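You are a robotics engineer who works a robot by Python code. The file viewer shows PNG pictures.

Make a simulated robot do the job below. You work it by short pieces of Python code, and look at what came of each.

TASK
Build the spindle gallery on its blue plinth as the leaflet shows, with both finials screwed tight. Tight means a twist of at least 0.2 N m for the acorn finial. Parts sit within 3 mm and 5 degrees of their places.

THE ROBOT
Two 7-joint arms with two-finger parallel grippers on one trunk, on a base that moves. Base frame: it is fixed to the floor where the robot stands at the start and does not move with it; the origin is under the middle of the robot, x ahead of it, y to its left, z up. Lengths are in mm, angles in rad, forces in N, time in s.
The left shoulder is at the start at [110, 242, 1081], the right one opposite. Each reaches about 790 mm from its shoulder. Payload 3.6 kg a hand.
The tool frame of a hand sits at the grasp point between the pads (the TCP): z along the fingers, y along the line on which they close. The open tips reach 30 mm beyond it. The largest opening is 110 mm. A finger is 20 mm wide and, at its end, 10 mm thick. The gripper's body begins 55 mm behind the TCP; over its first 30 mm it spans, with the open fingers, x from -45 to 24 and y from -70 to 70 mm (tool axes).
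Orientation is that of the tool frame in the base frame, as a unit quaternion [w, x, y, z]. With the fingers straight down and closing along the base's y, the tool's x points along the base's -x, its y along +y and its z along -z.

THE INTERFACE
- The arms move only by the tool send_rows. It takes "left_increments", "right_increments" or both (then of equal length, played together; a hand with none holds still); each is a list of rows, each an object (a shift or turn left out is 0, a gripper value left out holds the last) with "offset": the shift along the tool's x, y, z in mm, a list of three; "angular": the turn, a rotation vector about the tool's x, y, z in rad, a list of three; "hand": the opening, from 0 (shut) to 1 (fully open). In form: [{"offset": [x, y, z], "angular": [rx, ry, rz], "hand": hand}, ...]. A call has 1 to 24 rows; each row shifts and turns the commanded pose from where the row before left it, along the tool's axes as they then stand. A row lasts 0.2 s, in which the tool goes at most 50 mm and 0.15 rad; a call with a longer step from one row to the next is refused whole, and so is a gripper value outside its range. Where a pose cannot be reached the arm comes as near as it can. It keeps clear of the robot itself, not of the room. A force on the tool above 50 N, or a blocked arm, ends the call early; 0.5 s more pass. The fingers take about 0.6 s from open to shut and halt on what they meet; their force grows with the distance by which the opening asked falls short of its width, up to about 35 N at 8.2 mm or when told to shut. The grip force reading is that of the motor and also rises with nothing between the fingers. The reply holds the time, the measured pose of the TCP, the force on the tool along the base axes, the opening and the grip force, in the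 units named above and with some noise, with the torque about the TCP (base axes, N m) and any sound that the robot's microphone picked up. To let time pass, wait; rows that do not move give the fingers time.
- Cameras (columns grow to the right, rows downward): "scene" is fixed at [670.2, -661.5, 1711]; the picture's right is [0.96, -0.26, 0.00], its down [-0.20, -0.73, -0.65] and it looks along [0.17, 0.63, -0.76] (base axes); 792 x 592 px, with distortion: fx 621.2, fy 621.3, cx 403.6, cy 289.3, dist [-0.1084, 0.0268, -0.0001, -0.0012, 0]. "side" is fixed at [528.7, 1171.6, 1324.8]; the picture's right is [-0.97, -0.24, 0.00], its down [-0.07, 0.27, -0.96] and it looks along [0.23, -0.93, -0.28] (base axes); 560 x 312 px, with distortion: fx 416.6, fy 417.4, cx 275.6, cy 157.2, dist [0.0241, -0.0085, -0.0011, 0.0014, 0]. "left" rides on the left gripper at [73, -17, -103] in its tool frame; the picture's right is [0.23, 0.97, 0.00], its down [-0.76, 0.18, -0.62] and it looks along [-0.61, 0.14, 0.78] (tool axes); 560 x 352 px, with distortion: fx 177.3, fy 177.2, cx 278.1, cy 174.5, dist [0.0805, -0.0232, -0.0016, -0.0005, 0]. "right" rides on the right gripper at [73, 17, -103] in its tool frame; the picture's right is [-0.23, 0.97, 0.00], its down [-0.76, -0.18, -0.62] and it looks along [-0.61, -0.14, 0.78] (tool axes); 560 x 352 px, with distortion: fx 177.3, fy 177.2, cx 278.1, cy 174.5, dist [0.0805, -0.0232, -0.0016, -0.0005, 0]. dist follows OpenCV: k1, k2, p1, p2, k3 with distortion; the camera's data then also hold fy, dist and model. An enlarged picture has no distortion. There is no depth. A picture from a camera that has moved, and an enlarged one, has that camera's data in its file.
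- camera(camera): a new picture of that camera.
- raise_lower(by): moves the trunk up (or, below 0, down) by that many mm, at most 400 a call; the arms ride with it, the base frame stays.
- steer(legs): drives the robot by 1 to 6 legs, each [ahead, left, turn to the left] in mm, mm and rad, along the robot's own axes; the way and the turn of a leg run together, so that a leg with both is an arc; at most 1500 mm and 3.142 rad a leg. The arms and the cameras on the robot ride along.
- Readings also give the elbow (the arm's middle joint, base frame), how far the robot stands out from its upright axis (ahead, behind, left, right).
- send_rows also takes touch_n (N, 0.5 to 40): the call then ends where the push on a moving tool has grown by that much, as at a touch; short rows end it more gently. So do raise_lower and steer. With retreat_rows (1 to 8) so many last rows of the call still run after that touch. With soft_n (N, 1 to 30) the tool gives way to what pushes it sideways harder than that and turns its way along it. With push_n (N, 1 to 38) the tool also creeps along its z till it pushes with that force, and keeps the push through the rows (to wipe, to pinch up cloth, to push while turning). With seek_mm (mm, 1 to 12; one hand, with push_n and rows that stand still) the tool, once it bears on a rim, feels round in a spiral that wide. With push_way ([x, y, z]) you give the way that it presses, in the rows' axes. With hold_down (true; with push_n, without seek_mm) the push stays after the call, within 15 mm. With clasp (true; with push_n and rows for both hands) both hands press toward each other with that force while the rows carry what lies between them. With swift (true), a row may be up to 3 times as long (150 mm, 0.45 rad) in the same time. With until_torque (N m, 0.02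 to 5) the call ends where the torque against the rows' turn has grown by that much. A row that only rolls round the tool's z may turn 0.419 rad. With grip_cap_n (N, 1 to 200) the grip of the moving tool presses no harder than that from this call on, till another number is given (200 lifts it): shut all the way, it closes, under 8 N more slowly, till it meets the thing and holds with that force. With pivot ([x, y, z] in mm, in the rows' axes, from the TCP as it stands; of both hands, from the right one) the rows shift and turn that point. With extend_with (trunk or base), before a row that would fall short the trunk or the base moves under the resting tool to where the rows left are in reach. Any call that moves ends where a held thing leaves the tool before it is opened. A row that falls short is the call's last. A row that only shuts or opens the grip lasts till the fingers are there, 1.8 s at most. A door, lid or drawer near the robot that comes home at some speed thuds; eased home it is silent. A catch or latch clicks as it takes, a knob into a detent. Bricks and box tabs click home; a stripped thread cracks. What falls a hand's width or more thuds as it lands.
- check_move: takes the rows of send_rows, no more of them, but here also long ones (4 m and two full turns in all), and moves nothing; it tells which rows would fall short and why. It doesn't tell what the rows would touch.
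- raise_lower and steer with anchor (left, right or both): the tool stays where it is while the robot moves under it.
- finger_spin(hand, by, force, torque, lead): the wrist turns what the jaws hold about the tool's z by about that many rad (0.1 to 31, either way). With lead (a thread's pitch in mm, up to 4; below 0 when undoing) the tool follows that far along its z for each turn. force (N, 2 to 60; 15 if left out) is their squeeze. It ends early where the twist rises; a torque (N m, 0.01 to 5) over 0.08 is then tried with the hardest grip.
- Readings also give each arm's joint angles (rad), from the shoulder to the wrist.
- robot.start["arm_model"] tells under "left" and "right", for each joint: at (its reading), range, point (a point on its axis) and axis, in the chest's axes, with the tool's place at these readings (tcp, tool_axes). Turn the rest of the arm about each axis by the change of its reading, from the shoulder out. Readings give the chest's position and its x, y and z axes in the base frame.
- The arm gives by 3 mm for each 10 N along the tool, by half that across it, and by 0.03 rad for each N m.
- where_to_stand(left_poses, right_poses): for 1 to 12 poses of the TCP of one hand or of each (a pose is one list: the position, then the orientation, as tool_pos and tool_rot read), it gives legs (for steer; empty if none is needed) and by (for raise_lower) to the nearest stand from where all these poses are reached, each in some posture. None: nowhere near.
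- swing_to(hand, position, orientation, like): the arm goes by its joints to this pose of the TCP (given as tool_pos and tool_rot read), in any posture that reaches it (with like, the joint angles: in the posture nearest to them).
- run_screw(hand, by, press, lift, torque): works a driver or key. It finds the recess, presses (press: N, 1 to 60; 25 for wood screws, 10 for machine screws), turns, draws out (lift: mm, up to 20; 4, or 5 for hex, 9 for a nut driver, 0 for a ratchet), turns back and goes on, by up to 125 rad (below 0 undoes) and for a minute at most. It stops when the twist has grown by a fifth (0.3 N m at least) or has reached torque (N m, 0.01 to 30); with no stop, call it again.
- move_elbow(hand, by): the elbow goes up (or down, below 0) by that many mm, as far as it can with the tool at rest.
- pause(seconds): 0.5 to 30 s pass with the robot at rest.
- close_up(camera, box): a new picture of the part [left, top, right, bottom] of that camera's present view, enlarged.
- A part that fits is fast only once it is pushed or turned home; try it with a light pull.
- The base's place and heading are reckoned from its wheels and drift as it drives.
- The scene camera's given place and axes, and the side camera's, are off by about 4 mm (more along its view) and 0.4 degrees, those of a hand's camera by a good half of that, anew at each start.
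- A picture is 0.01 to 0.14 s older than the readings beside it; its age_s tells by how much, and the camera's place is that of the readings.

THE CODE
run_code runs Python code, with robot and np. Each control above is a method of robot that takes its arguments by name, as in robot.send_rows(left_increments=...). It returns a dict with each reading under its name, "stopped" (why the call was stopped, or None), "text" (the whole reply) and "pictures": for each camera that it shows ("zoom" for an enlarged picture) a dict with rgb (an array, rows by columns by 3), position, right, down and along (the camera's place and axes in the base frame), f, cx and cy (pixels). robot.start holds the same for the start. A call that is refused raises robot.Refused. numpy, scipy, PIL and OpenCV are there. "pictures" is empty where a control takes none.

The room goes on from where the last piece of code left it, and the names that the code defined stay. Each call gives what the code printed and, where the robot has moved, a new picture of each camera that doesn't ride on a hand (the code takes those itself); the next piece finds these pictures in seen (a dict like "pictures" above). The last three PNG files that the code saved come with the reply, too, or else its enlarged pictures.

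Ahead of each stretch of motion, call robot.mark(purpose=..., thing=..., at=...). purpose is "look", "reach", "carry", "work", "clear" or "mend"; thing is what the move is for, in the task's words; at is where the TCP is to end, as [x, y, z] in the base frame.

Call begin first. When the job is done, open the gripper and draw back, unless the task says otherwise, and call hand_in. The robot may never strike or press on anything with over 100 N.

Request:
begin()

```text
The code runs in /workdir/runs/start0.
time_s: 0.0
left_tool_pos: [437.9, 194.7, 1092.6]
left_tool_rot: [0.0, -0.001, 1.0, 0.0]
left_force: [-0.4, -0.6, 0.3]
left_torque: [-0.03, 0.02, 0.05]
left_opening: 109.8
left_grasp_force: 0.0
left_joint angles: [2.494, 0.791, -1.714, 1.943, 2.859, -2.124, 1.89]
left_elbow: [300.5, 444.8, 1230.2]
right_tool_pos: [439.3, -181.8, 1081.2]
right_tool_rot: [-0.001, 0.001, 1.0, 0.0]
right_force: [0.0, 0.3, -0.7]
right_torque: [0.02, 0.03, -0.01]
right_opening: 109.9
right_grasp_force: 0.1
right_joint angles: [2.4, 0.77, -1.632, 1.958, -1.799, 2.143, -2.669]
right_elbow: [317.8, -439.5, 1213.3]
trunk travel left (down, up): [-199.0, 564.0]
robot x, y, heading: [-0.7, 0.9, 0.0]
stands out: [494.0, 274.0, 509.0, 501.0]
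chest position: [91.5, -0.9, 1086.9]
chest axes: [[0.9676, 0.0, -0.2526], [0.0, 1.0, 0.0], [0.2526, 0.0, 0.9676]]
at 0 s; pictures: scene, side
```

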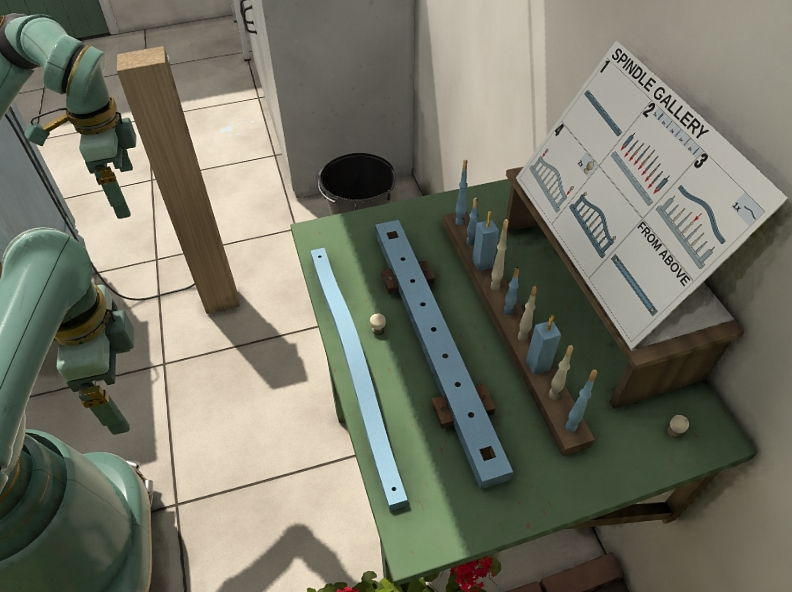

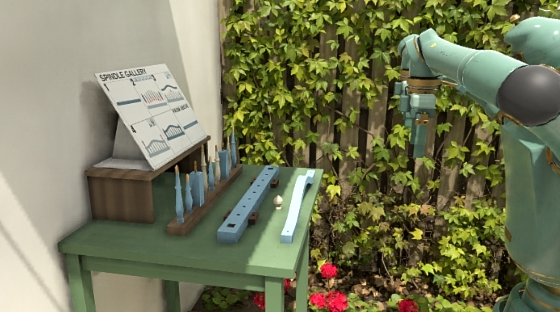

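```python
from PIL import Image
import cv2
def save(p,name):
    Image.fromarray(np.asarray(p['rgb']).astype(np.uint8)).save(name)
r=robot.close_up(camera='scene',box=[505,30,792,360]); z=r['pictures']['zoom']; print({k:v for k,v in z.items() if k!='rgb'}, z['rgb'].shape); save(z,'a.png')
r=robot.close_up(camera='side',box=[85,55,215,175]); z=r['pictures']['zoom'];save(z,'b.png')
print(robot.start.keys()); print(robot.start['arm_model'])
```

```text
{'position': array([ 670.2, -661.5, 1711. ]), 'right': array([ 0.9643, -0.2648,  0.    ]), 'down': array([-0.2014, -0.7334, -0.6493]), 'along': array([ 0.1719,  0.6262, -0.7605]), 'f': 1043.6, 'cx': 55.9, 'cy': 463.2, 'age_s': 0.068} (588, 792, 3)
dict_keys(['stopped', 'text', 'time_s', 'left_tool_pos', 'left_tool_rot', 'left_force', 'left_torque', 'left_opening', 'left_grasp_force', 'left_joint angles', 'left_elbow', 'right_tool_pos', 'right_tool_rot', 'right_force', 'right_torque', 'right_opening', 'right_grasp_force', 'right_joint angles', 'right_elbow', 'trunk travel left (down, up)', 'robot x, y, heading', 'stands out', 'chest position', 'chest axes', 'pictures', 'arm_model'])
{'left': {'at': [2.49408, 0.78994, -1.71356, 1.94185, 2.85937, -2.12337, 1.89054], 'range': [[-1.15192, 2.96706], [-0.40143, 2.56563], [-2.56563, 2.56563], [0.03491, 2.51327], [-2.86234, 2.86234], [-2.86234, 2.86234], [-3.00197, 3.00197]], 'point': [[19.3, 173.7, 0.1], [19.3, 241.7, 0.1], [59.0, 308.2, 52.7], [167.3, 443.0, 189.2], [216.5, 371.4, 231.6], [284.4, 193.8, 278.4], [298.4, 193.7, 225.2]], 'axis': [[0.0, -1.0, 0.0], [-0.7979, 0.0, 0.6028], [-0.4243, -0.7103, -0.5617], [0.7289, 0.1002, -0.6773], [-0.3469, 0.9069, -0.2392], [-0.9221, 0.2716, 0.2758], [-0.253, 0.0003, 0.9675]], 'slides': [False, False, False, False, False, False, False], 'tcp':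 [332.5, 193.7, 94.6], 'tool_axes': [[-0.9675, -0.001, -0.253], [-0.0009, 1.0, -0.0006], [0.253, -0.0003, -0.9675]]}, 'right': {'at': [2.39983, 0.76969, -1.63153, 1.95756, -1.79996, 2.14257, -2.66791], 'range': [[-1.15192, 2.96706], [-0.40143, 2.56563], [-2.56563, 2.56563], [0.03491, 2.51327], [-2.86234, 2.86234], [-2.86234, 2.86234], [-3.00197, 3.00197]], 'point': [[19.3, -173.7, 0.1], [19.3, -241.7, 0.1], [64.7, -306.9, 49.7], [185.5, -437.9, 179.2], [231.3, -363.5, 220.5], [288.6, -182.1, 266.9], [302.5, -182.1, 213.7]], 'axis': [[0.0, -1.0, 0.0], [0.7377, 0.0, -0.6751], [0.4848, -0.6959, 0.5298], [-0.7079, 0.0435, 0.705], [0.2929, 0.9264, 0.2368], [-0.2564, 0.7703, -0.5839], [0.2522, -0.0003, -0.9677]], 'slides': [False, False, False, False, False, False, False], 'tcp': [336.5, -182.1, 83.0], 'tool_axes': [[-0.9677, -0.0004, -0.2522], [-0.0003, 1.0, -0.0004], [0.2522, -0.0003, -0.9677]]}}
at 0 s; pictures: a.png, b.png
```

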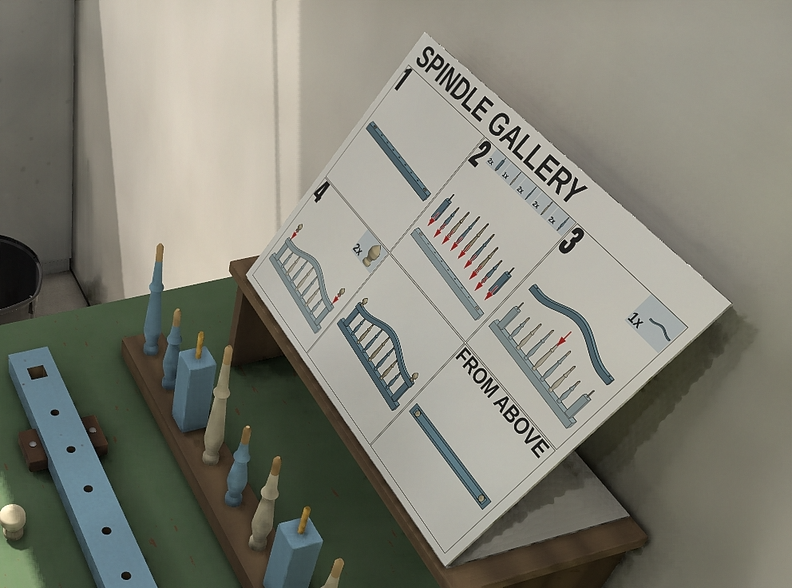

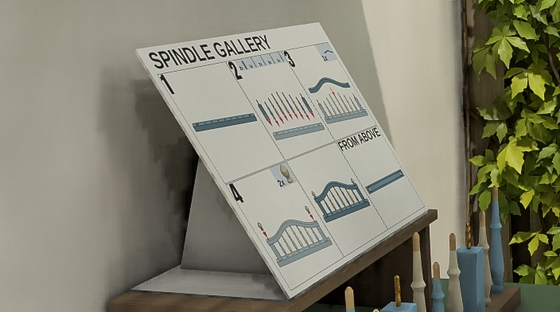

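```python
def zoom(cam,box,name=None):
    z=robot.close_up(camera=cam,box=[int(b) for b in box])['pictures']['zoom']
    if name: save(z,name)
    return z
z1=zoom('scene',[605,95,715,215],'a.png')
z2=zoom('scene',[555,180,635,265],'b.png')
z3=zoom('scene',[645,165,765,280],'c.png')
```

```text
at 0 s; pictures: a.png, b.png, c.png
```

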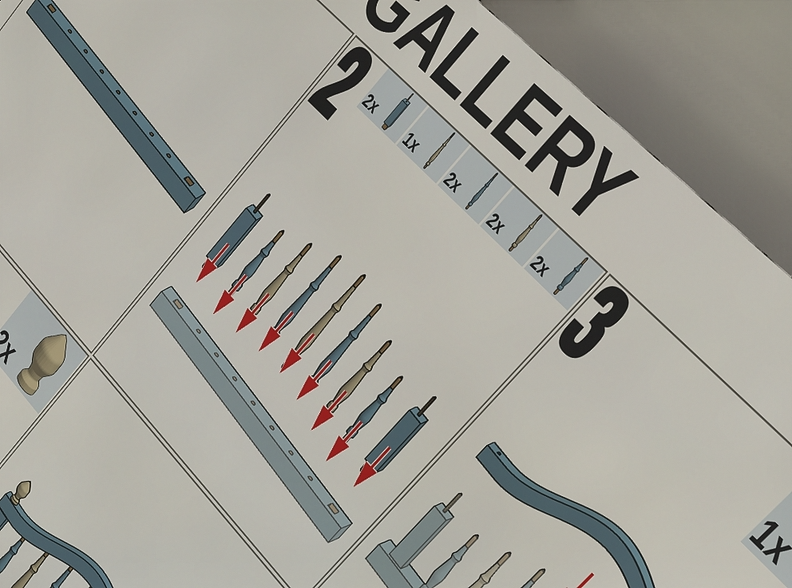

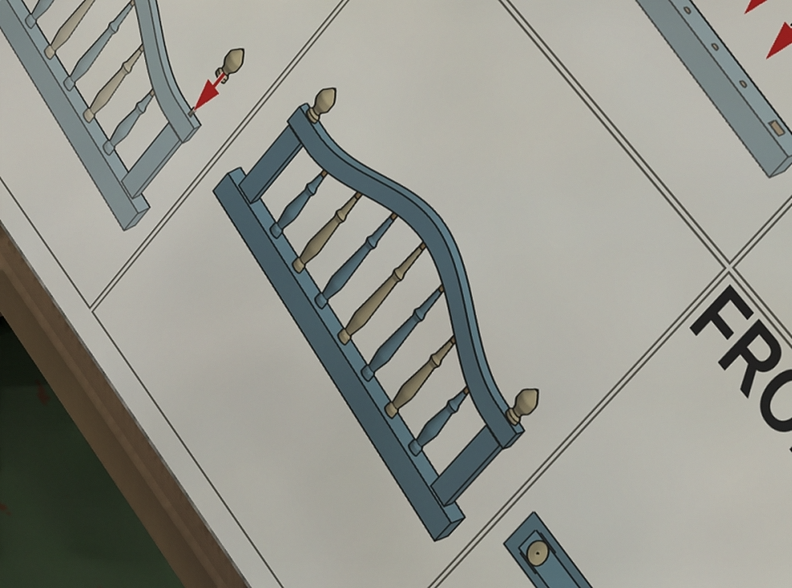

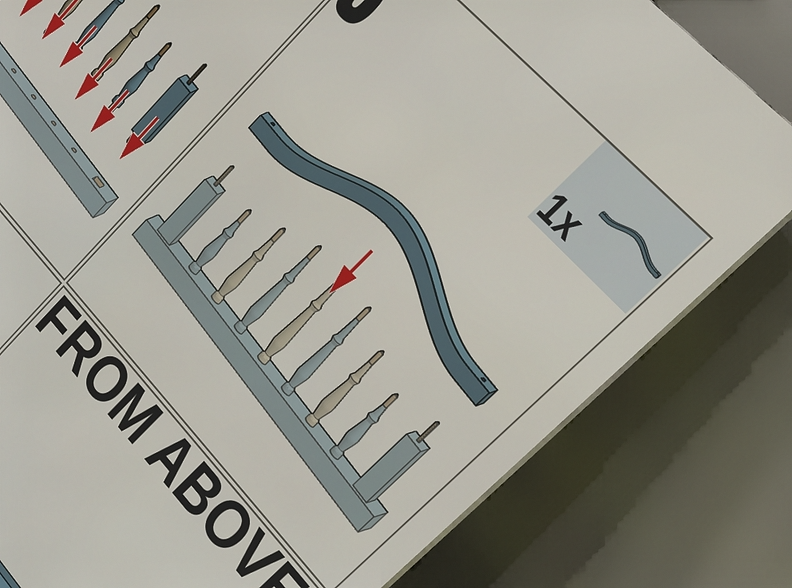

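```python
zA=zoom('scene',[425,145,565,300],'a.png')
zB=zoom('scene',[485,275,625,465],'b.png')
zC=zoom('side',[150,115,330,255],'c.png')
```

```text
at 0 s; pictures: a.png, b.png, c.png
```

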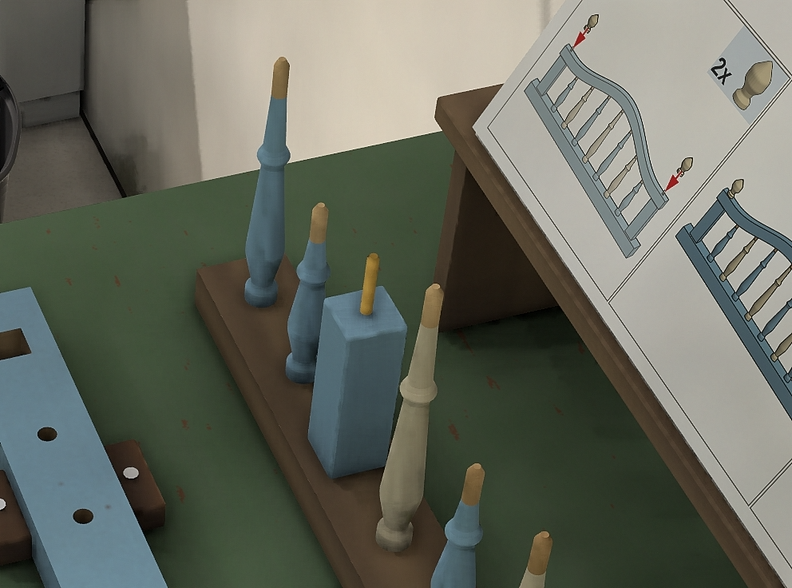

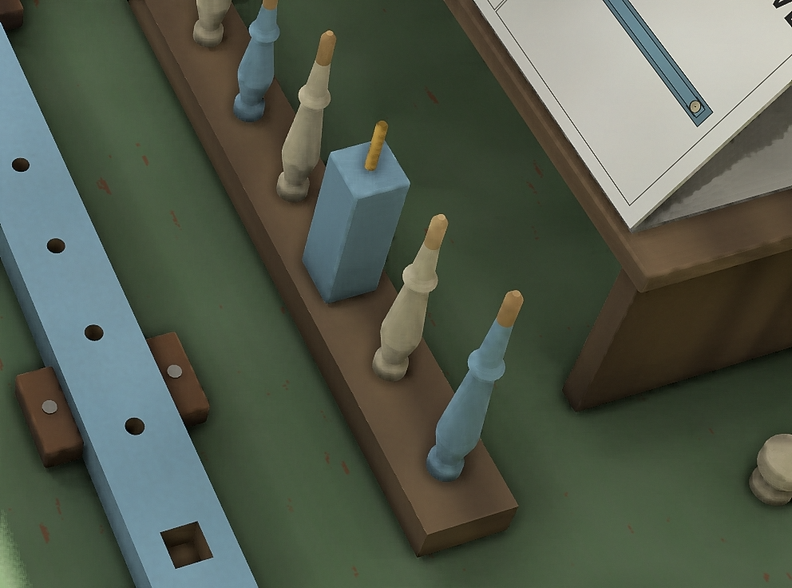

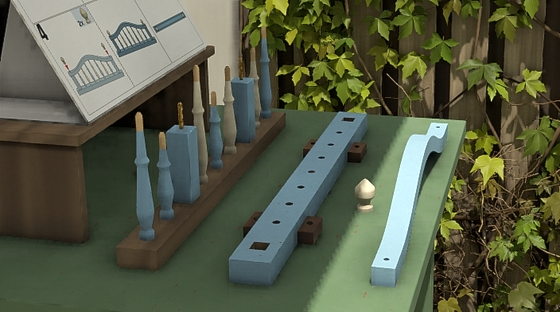

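```python
zD=zoom('scene',[295,210,455,345],'a.png')
zE=zoom('scene',[355,380,525,520],'b.png')
zF=zoom('scene',[645,395,715,450],'c.png')
```

```text
at 0 s; pictures: a.png, b.png, c.png
```

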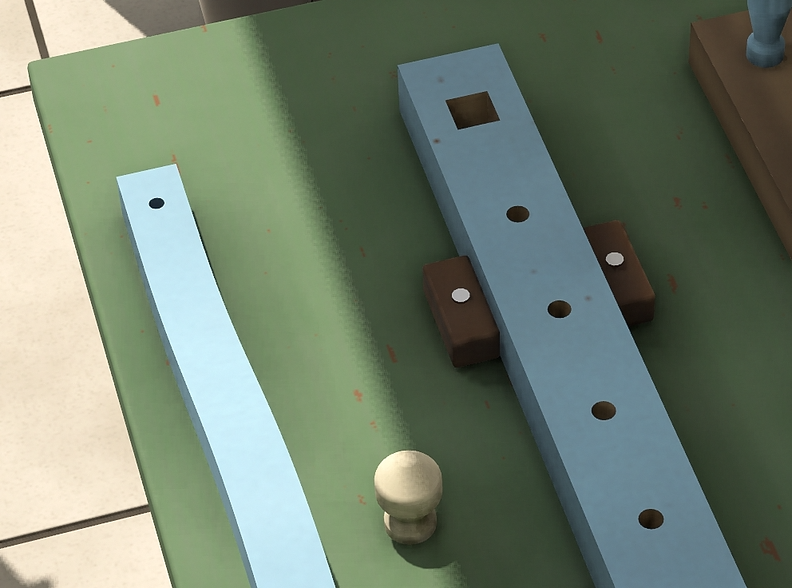

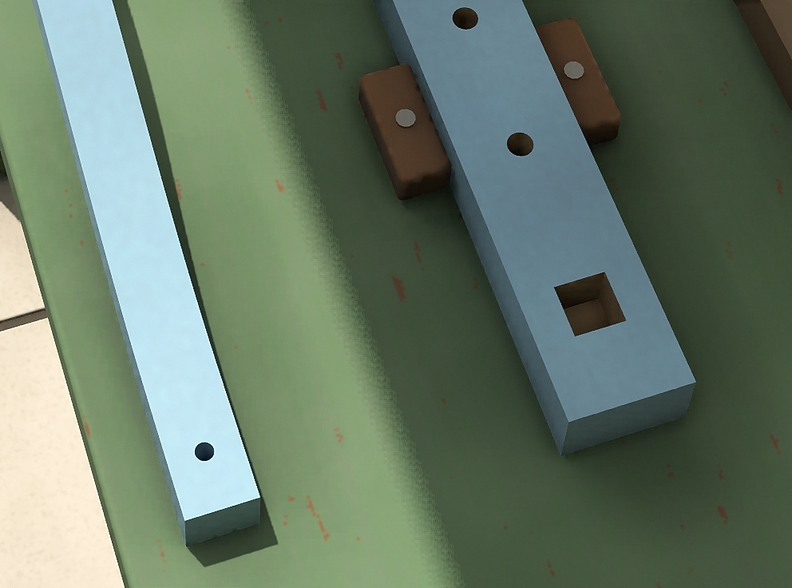

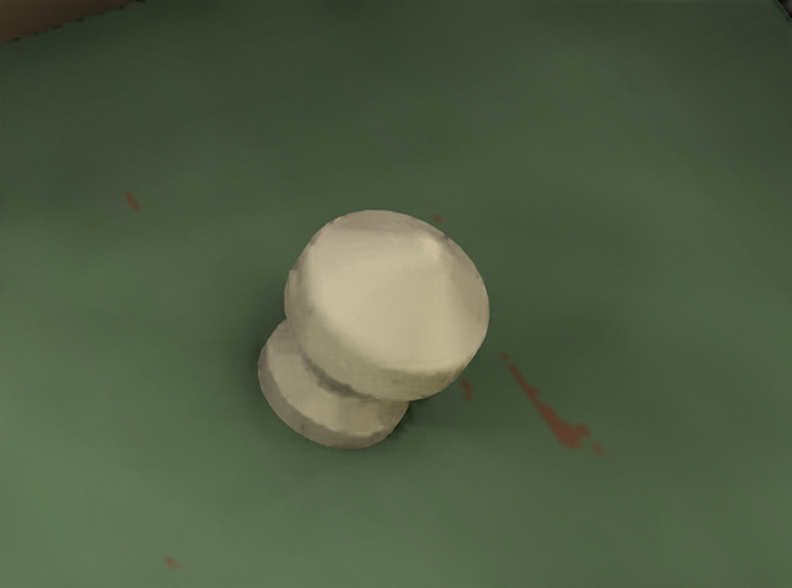

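```python
def ray(p,u,v):
    if 'dist' in p and p.get('dist') is not None:
        K=np.array([[p['f'],0,p['cx']],[0,p.get('fy',p['f']),p['cy']],[0,0,1]])
        x,y=cv2.undistortPoints(np.array([[[u,v]]],float),K,np.array(p['dist'],float))[0,0]
    else:
        x,y=(u-p['cx'])/p['f'],(v-p['cy'])/p['f']
    d=np.array(p['right'])*x+np.array(p['down'])*y+np.array(p['along'])
    return np.array(p['position'],float),d/np.linalg.norm(d)
def proj(p,P):
    P=np.atleast_2d(np.array(P,float))-np.array(p['position'])
    x=P@p['right']/(P@p['along']); y=P@p['down']/(P@p['along'])
    if 'dist' in p and p.get('dist') is not None:
        k1,k2,p1,p2,k3=p['dist']; r2=x*x+y*y; c=1+k1*r2+k2*r2**2+k3*r2**3
        x,y=x*c+2*p1*x*y+p2*(r2+2*x*x), y*c+p1*(r2+2*y*y)+2*p2*x*y
    return np.squeeze(np.stack([x*p['f']+p['cx'],y*p.get('fy',p['f'])+p['cy']],1))
def tri(*rays):
    A=np.zeros((3,3));b=np.zeros(3)
    for o,d in rays:
        M=np.eye(3)-np.outer(d,d);A+=M;b+=M@o
    P=np.linalg.solve(A,b)
    return P,[float(np.linalg.norm(np.cross(P-o,d))) for o,d in rays]
def onz(p,u,v,z):
    o,d=ray(p,u,v); return o+d*(z-o[2])/d[2]
np.set_printoptions(precision=2,suppress=True)
sA=zoom('side',[160,150,230,240],'a.png')
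sB=zoom('side',[195,120,260,200],'b.png')
sC=zoom('side',[210,160,325,250],'c.png')
print({k:v for k,v in robot.start['pictures']['scene'].items() if k!='rgb'})
for z in (sA,sB,sC,zA,zB,zD,zE): print(z['f'],z['cx'],z['cy'])
```

```text
{'position': array([ 670.2, -661.5, 1711. ]), 'right': array([ 0.96, -0.26,  0.  ]), 'down': array([-0.2 , -0.73, -0.65]), 'along': array([ 0.17,  0.63, -0.76]), 'f': 621.2, 'cx': 403.6, 'cy': 289.3, 'fy': 621.3, 'dist': array([-0.11,  0.03, -0.  , -0.  ,  0.  ]), 'model': 'radial', 'age_s': 0.068}
1446.8 559.7 24.8
1627.6 467.9 144.8
1446.8 308.1 -9.9
2324.3 49.6 547.2
1878.4 -70.4 43.7
2692.2 520.5 345.2
2529.1 244.0 -370.5
at 0 s; pictures: a.png, b.png, c.png
```

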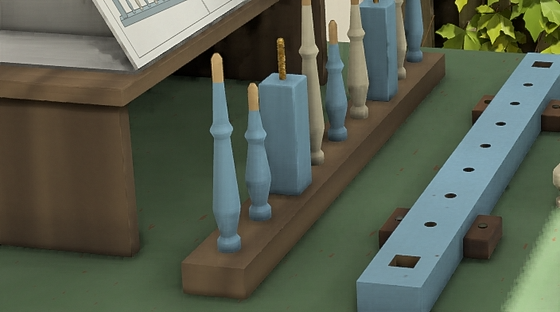

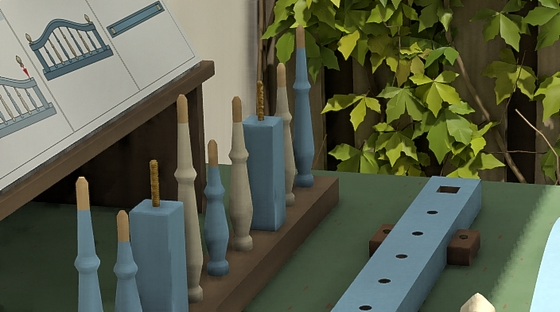

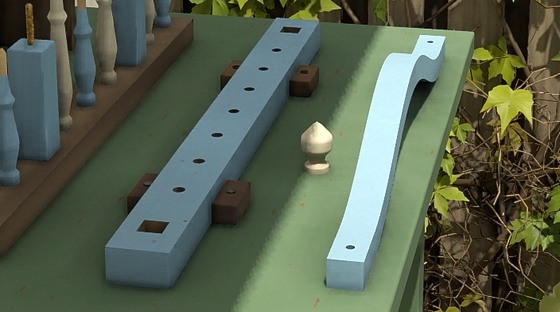

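```python
def T(n,*a):
    P,e=tri(*[ray(p,u,v) for p,u,v in a]); print(n,P,np.round(e,1)); return P
T('sqL',(zD,472.5,110),(sC,152.5,227))
T('h1',(zD,517.5,214),(sC,179,189.5))
T('h2',(zD,559,309),(sC,199,161))
T('h3',(zD,603.5,410.5),(sC,217,135))
T('h4',(zD,651,518.5),(sC,234,111))
T('h6',(zE,465,18),(sC,263,69))
T('h7',(zE,520,144),(sC,276,50))
T('sqR',(zE,590,304),(sC,290.5,30))
T('railL',(zD,156.5,203),(sC,350.5,247))
T('railR',(zE,204,451.5),(sC,430.5,41.5))
T('finial1tip',(zD,408,456),(sC,317,121.5))
T('plinthcorner',(zD,398,66),(sC,170,252))
T('plinthcorner',(zD,499,44),(sC,106,247))
T('tip1',(zA,282,58),(sA,217,54))
T('tip2',(zA,320,203),(sA,253,83))
T('tip3',(zA,373,255),(sA,281,39))
T('tip4',(zA,435,285),(sB,182,95))
T('tip5',(zA,476,464),(sB,213,140))
T('tip6',(zB,329,32),(sB,236.5,97))
T('tip7',(zB,382,123),(sB,260,81))
T('tip8',(zB,441,216),(sB,281,63))
T('tip9',(zB,516,292),(sB,300,27))
T('tablecorner',(zD,30,62),(robot.start['pictures']['side'],295,271))
```

```text
sqL [889.82 207.78 833.24] [4.7 4.7]
h1 [892.29 137.61 834.01] [4.7 4.7]
h2 [894.67  77.93 834.38] [4.7 4.7]
h3 [897.23  18.21 834.64] [4.9 4.9]
h4 [899.55 -41.58 835.14] [4.7 4.7]
h6 [ 904.64 -160.7   835.53] [5.1 5.1]
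h7 [ 907.15 -220.58  835.97] [5.3 5.3]
sqR [ 909.89 -290.5   836.07] [5.2 5.2]
railL [737.27 191.7  827.92] [3.7 3.7]
railR [ 757.42 -305.69  831.12] [4.6 4.6]
finial1tip [809.13   3.16 850.9 ] [4.2 4.2]
plinthcorner [862.94 244.93 833.51] [4.2 4.2]
plinthcorner [912.82 247.86 832.82] [4.2 4.2]
tip1 [1034.06  213.33  991.13] [5. 5.]
tip2 [1036.37  151.56  947.59] [5.1 5.1]
tip3 [1039.02   89.75  966.56] [5. 5.]
tip4 [1041.51   28.45 1002.03] [5.1 5.1]
tip5 [1043.92  -33.54  948.14] [4.9 4.9]
tip6 [1046.72  -95.    969.08] [5.1 5.1]
tip7 [1049.12 -157.4   967.93] [5.3 5.3]
tip8 [1051.88 -219.01  970.1 ] [5.4 5.4]
tip9 [1054.81 -279.75  991.75] [4.8 4.8]
tablecorner [693.27 328.89 798.91] [0.1 0.1]
at 0 s; pictures: none, as the robot has not moved
```

```python
L0=robot.camera(camera='left')['pictures']['left']; R0=robot.camera(camera='right')['pictures']['right']
save(L0,'a.png');save(R0,'b.png')
np.set_printoptions(precision=4,suppress=True)
print({k:v for k,v in L0.items() if k!='rgb'});print({k:v for k,v in R0.items() if k!='rgb'})
np.set_printoptions(precision=2,suppress=True)
print(onz(zF,430,240,851))
S0=robot.start['pictures']['scene']
for n,u,v,z in [('tc1',291,225,800),('tc2',391,580,800),('tc3',757,452,800),('riser foot',612,407,800),('post top',142,55,1000),('post foot',222,310,0)]:
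    print(n,onz(S0,u,v,z))
zz=zoom('scene',[0,0,330,592],'c.png')
```

```text
{'position': array([ 365.6,  176.3, 1196.8]), 'right': array([-0.2271,  0.9739,  0.0003]), 'down': array([0.7624, 0.1775, 0.6224]), 'along': array([ 0.606 ,  0.1416, -0.7827]), 'f': 177.3, 'cx': 278.1, 'cy': 174.5, 'fy': 177.2, 'dist': array([ 0.0805, -0.0232, -0.0016, -0.0005,  0.    ]), 'model': 'radial', 'age_s': 0.074}
{'position': array([ 364.5, -164.7, 1182.8]), 'right': array([0.2285, 0.9735, 0.0009]), 'down': array([ 0.7621, -0.1794,  0.6221]), 'along': array([ 0.6058, -0.1415, -0.7829]), 'f': 177.3, 'cx': 278.1, 'cy': 174.5, 'fy': 177.2, 'dist': array([ 0.0805, -0.0232, -0.0016, -0.0005,  0.    ]), 'model': 'radial', 'age_s': 0.068}
[1222.12 -328.73  851.  ]
tc1 [693.   325.21 800.  ]
tc2 [ 717.49 -423.32  800.  ]
tc3 [1340.74 -401.36  800.  ]
riser foot [1145.77 -255.74  800.  ]
post top [ 433.36  778.06 1000.  ]
post foot [409.67 824.84  -0.  ]
at 0 s; pictures: a.png, b.png, c.png
```

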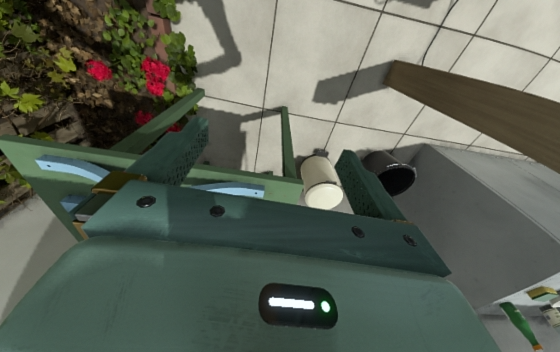

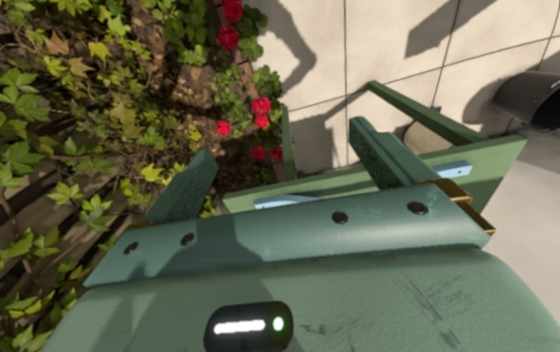

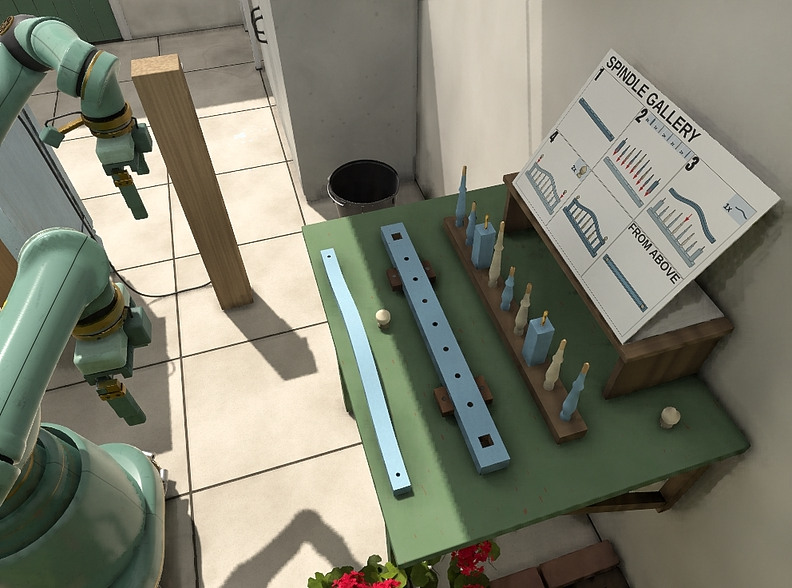

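```python
from scipy.spatial.transform import Rotation as Rot
def q2R(q): return Rot.from_quat([q[1],q[2],q[3],q[0]]).as_matrix()
def R2q(R):
    q=Rot.from_matrix(R).as_quat(); return [float(q[3]),float(q[0]),float(q[1]),float(q[2])]
Rd=np.diag([-1.,1,-1])
def Rz(a): return Rot.from_rotvec([0,0,a]).as_matrix()
def Ry(a): return Rot.from_rotvec([0,a,0]).as_matrix()
def Rx(a): return Rot.from_rotvec([a,0,0]).as_matrix()
def down(yaw=0,tilt=0): return Rz(yaw)@Ry(-tilt)@Rd
def pose(p,R): return [float(x) for x in p]+R2q(R)
y0=0.04
Lp=[pose(p,down(y0)) for p in [(1034,213,930),(1034,213,1040),(1041,28,930),(1041,28,1050),(890,208,920),(899,-41,950),(737,150,830)]]
Rp=[pose(p,down(y0)) for p in [(1055,-280,930),(1055,-280,1040),(1044,-33,920),(1044,-33,1050),(910,-290,920),(899,-41,950),(757,-250,830)]]
print(robot.where_to_stand(left_poses=Lp,right_poses=Rp)['text'])
for yaw in (0,0.8,-0.8,1.57,-1.57):
    print(yaw,robot.where_to_stand(right_poses=[pose((1222,-329,845),down(yaw)),pose((1222,-329,1000),down(yaw))])['text'])
zG=zoom('scene',[590,250,792,470],'a.png')
sD=zoom('side',[50,50,330,312],'b.png')
sE=zoom('side',[330,0,560,312],'c.png')
```

```text
legs: None
by: None
0 legs: None
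by: None
0.8 legs: None
by: None
-0.8 legs: None
by: None
1.57 legs: None
by: None
-1.57 legs: None
by: None
at 0 s; pictures: scene, side, a.png, b.png, c.png
```

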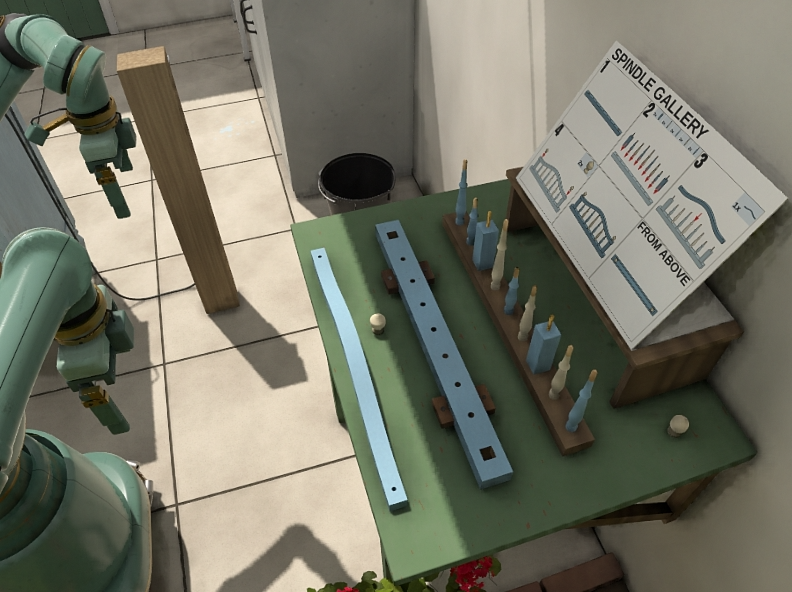

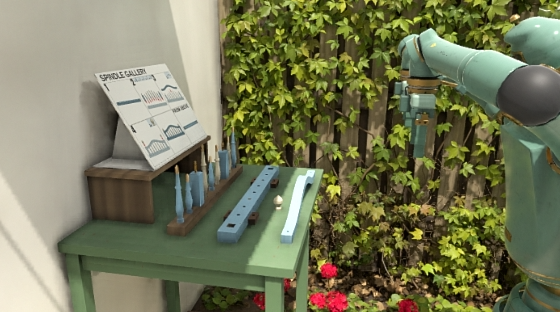

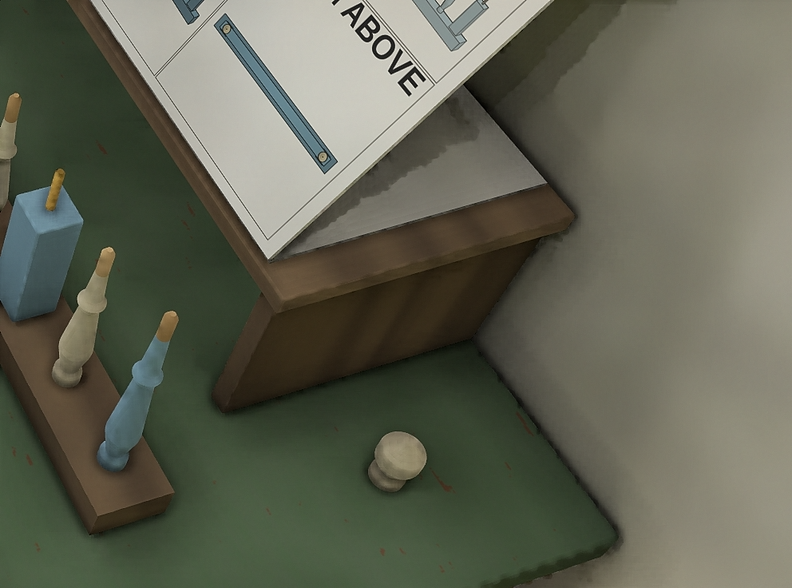

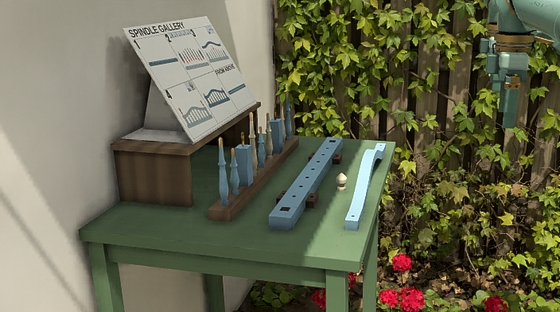

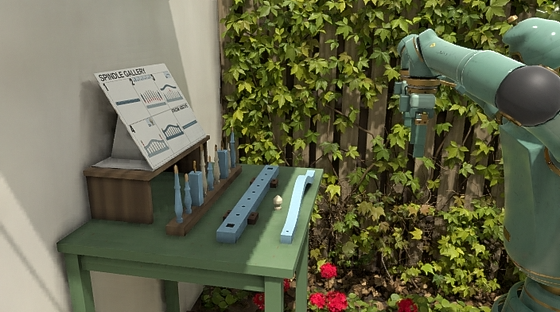

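```python
import time
def wts(**k):
    t=time.time(); r=robot.where_to_stand(**k); return r['text'].replace('\n',' | ')+' (%.1fs)'%(time.time()-t)
for p,tl in [((757,-250,830),0),((910,-290,920),0),((1055,-280,930),0),((1055,-280,1040),0),((1055,-280,930),0.5),((1222,-329,845),0.5),((1222,-329,845),0.9),((1222,-329,845),1.3),((1150,-329,845),0)]:
    print(p,tl,wts(right_poses=[pose(p,down(0,tl))]))
T('riser top front left',(zA,436,97),(sD,190,148))
T('leaf low left',(zA,474,127),(sD,193,142))
T('leaf top left',(S0,615,41),(sD,124,28))
T('leaf top right',(S0,787,198),(sD,208,16))
T('riser top front right',(zG,279,297),(sD,261,103))
```

```text
(757, -250, 830) 0 legs: [[150.0, 0.0, 0.0]] | by: -100.0 (0.4s)
(910, -290, 920) 0 legs: [[300.0, 0.0, 0.0]] | by: -100.0 (0.8s)
(1055, -280, 930) 0 legs: [[450.0, 75.0, 0.0], [0.0, 0.0, 0.262]] | by: 0.0 (0.6s)
(1055, -280, 1040) 0 legs: [[525.0, 75.0, 0.0]] | by: 100.0 (0.8s)
(1055, -280, 930) 0.5 legs: [[375.0, 75.0, 0.0]] | by: -100.0 (0.7s)
(1222, -329, 845) 0.5 legs: [[450.0, 75.0, 0.0], [0.0, 0.0, 0.524]] | by: -100.0 (0.8s)
(1222, -329, 845) 0.9 legs: [[450.0, 75.0, 0.0], [0.0, 0.0, 0.524]] | by: -100.0 (0.7s)
(1222, -329, 845) 1.3 legs: [[450.0, 75.0, 0.0], [0.0, 0.0, 0.524]] | by: 0.0 (0.6s)
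(1150, -329, 845) 0 legs: [[450.0, 75.0, 0.0], [0.0, 0.0, 0.524]] | by: -100.0 (0.8s)
riser top front left [1117.27  204.38  956.43] [5.2 5.2]
leaf low left [1125.94  173.83  959.96] [6.1 6.1]
leaf top left [1271.42  182.28 1219.58] [6.4 6.4]
leaf top right [1288.58 -237.01 1221.67] [4.3 4.3]
riser top front right [1139.02 -265.75  952.48] [4.4 4.4]
at 0 s; pictures: scene, side
```

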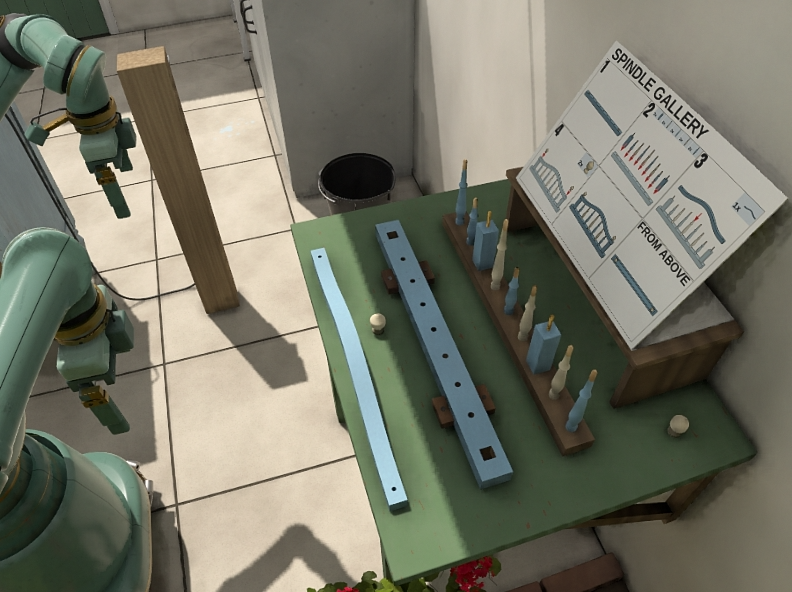

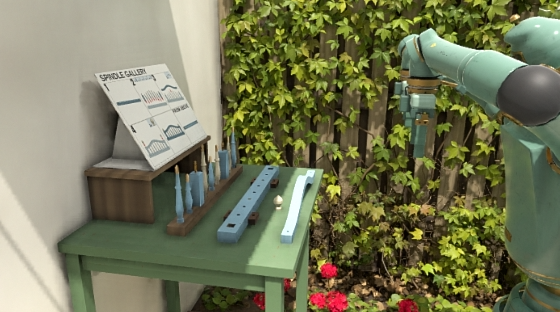

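```python
from scipy.optimize import least_squares
AM=robot.start['arm_model']
def fk_chest(h,q,all=False):
    m=AM[h]; R=np.eye(3); t=np.zeros(3); pts=[]
    for i in range(7):
        a=np.array(m['axis'][i]); p=np.array(m['point'][i])
        pts.append(R@p+t)
        Ri=Rot.from_rotvec(a/np.linalg.norm(a)*(q[i]-m['at'][i])).as_matrix()
        t=R@(p-Ri@p)+t; R=R@Ri
    P=R@np.array(m['tcp'])+t; Rt=R@np.array(m['tool_axes']).T
    return (P,Rt,np.array(pts)) if all else (P,Rt)
def chest_of(r): return np.array(r['chest position']),np.array(r['chest axes']).T
def fk(h,q,ch,all=False):
    o=fk_chest(h,q,True)
    res=(ch[1]@o[0]+ch[0],ch[1]@o[1],o[2]@ch[1].T+ch[0])
    return res if all else res[:2]
ch0=chest_of(robot.start)
for h in ('left','right'):
    P,R,pts=fk(h,robot.start[h+'_joint angles'],ch0,True); print(P,'\n',R,'\n',pts)
SD0=robot.start['pictures']['side']
def ony(p,u,v,y):
    o,d=ray(p,u,v); return o+d*(y-o[1])/d[1]
for u,v in [(502,125),(505,165),(507,195),(503,235),(510,262),(524,280),(510,292),(498,308)]:
    print((u,v),ony(SD0,u,v,0))
zoom('side',[440,150,560,312],'a.png');zoom('scene',[0,400,250,592],'b.png');zoom('side',[440,0,560,160],'c.png');
```

```text
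[ 437.02  193.22 1094.17] 
 [[-1. -0.  0.]
 [-0.  1.  0.]
 [-0.  0. -1.]] 
 [[ 110.2   172.8  1082.12]
 [ 110.2   240.8  1082.12]
 [ 161.85  307.37 1122.94]
 [ 301.02  442.36 1227.55]
 [ 359.36  370.75 1256.11]
 [ 436.9   193.15 1284.16]
 [ 437.01  193.1  1229.15]]
[ 437.76 -183.1  1082.09] 
 [[-1. -0. -0.]
 [-0.  1. -0.]
 [ 0. -0. -1.]] 
 [[ 110.2  -174.6  1082.12]
 [ 110.2  -242.6  1082.12]
 [ 166.63 -307.82 1118.65]
 [ 316.19 -438.88 1213.43]
 [ 370.95 -364.47 1241.78]
 [ 438.13 -183.06 1272.13]
 [ 438.06 -183.07 1217.15]]
(502, 125) [ 221.37    0.   1100.55]
(505, 165) [199.45   0.   994.45]
(507, 195) [183.07   0.   911.57]
(503, 235) [176.7    0.   794.43]
(510, 262) [148.39   0.   715.17]
(524, 280) [106.33   0.   664.89]
(510, 292) [135.45   0.   621.4 ]
(498, 308) [158.79   0.   564.29]
at 0 s; pictures: a.png, b.png, c.png
```

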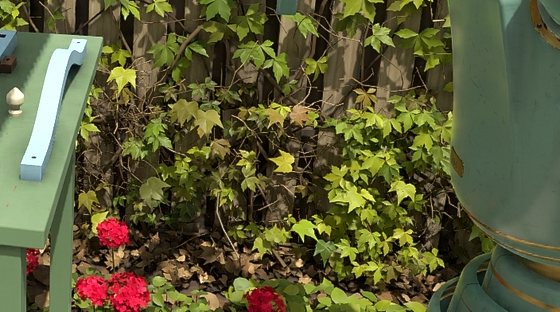

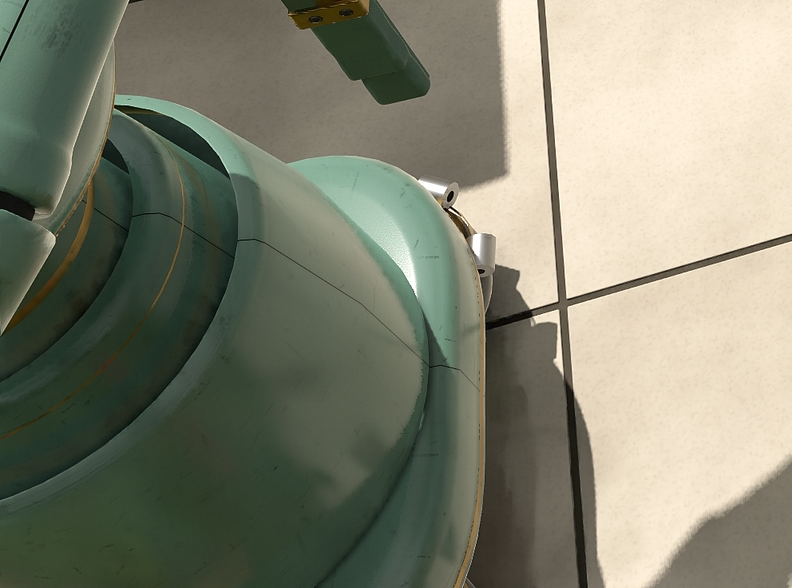

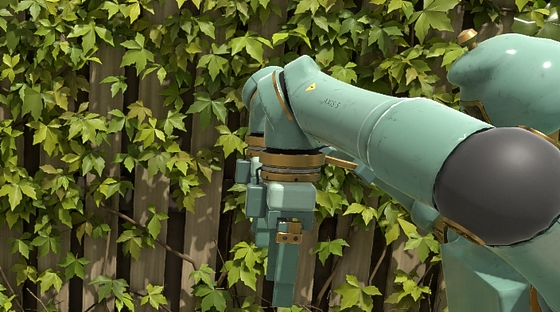

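```python
CAM0={'scene':S0,'side':SD0}
def zat(cam,P,half,name=None,base=None):
    b=base if base is not None else CAM0[cam]
    u,v=proj(b,P); H,W=b['rgb'].shape[:2]
    hh=half*H/W
    u=np.clip(u,half,W-half); v=np.clip(v,hh,H-hh)
    return zoom(cam,[round(u-half),round(v-hh),round(u+half),round(v+hh)],name)
s1=zat('side',(1035,180,960),45); s2=zat('side',(1035,180,860),45); s3=zat('side',(790,50,840),45); s4=zat('side',(1043,-20,940),45)
def tile(ps,name,cols=2,scale=1):
    ims=[np.asarray(p['rgb'] if isinstance(p,dict) else p).astype(np.uint8) for p in ps]
    H=max(i.shape[0] for i in ims);W=max(i.shape[1] for i in ims); rows=(len(ims)+cols-1)//cols
    o=np.zeros((H*rows,W*cols,3),np.uint8)
    for k,i in enumerate(ims): o[(k//cols)*H:(k//cols)*H+i.shape[0],(k%cols)*W:(k%cols)*W+i.shape[1]]=i
    if scale!=1:o=cv2.resize(o,None,fx=scale,fy=scale,interpolation=cv2.INTER_CUBIC)
    Image.fromarray(o).save(name)
tile([s1,s2],'a.png',1,2); tile([s3,s4],'b.png',1,2); print(s1['f'],s3['f'])
lf=zoom('scene',[645,100,710,160],'c.png')
```

```text
2595.9 2593.6
at 0 s; pictures: a.png, b.png, c.png
```

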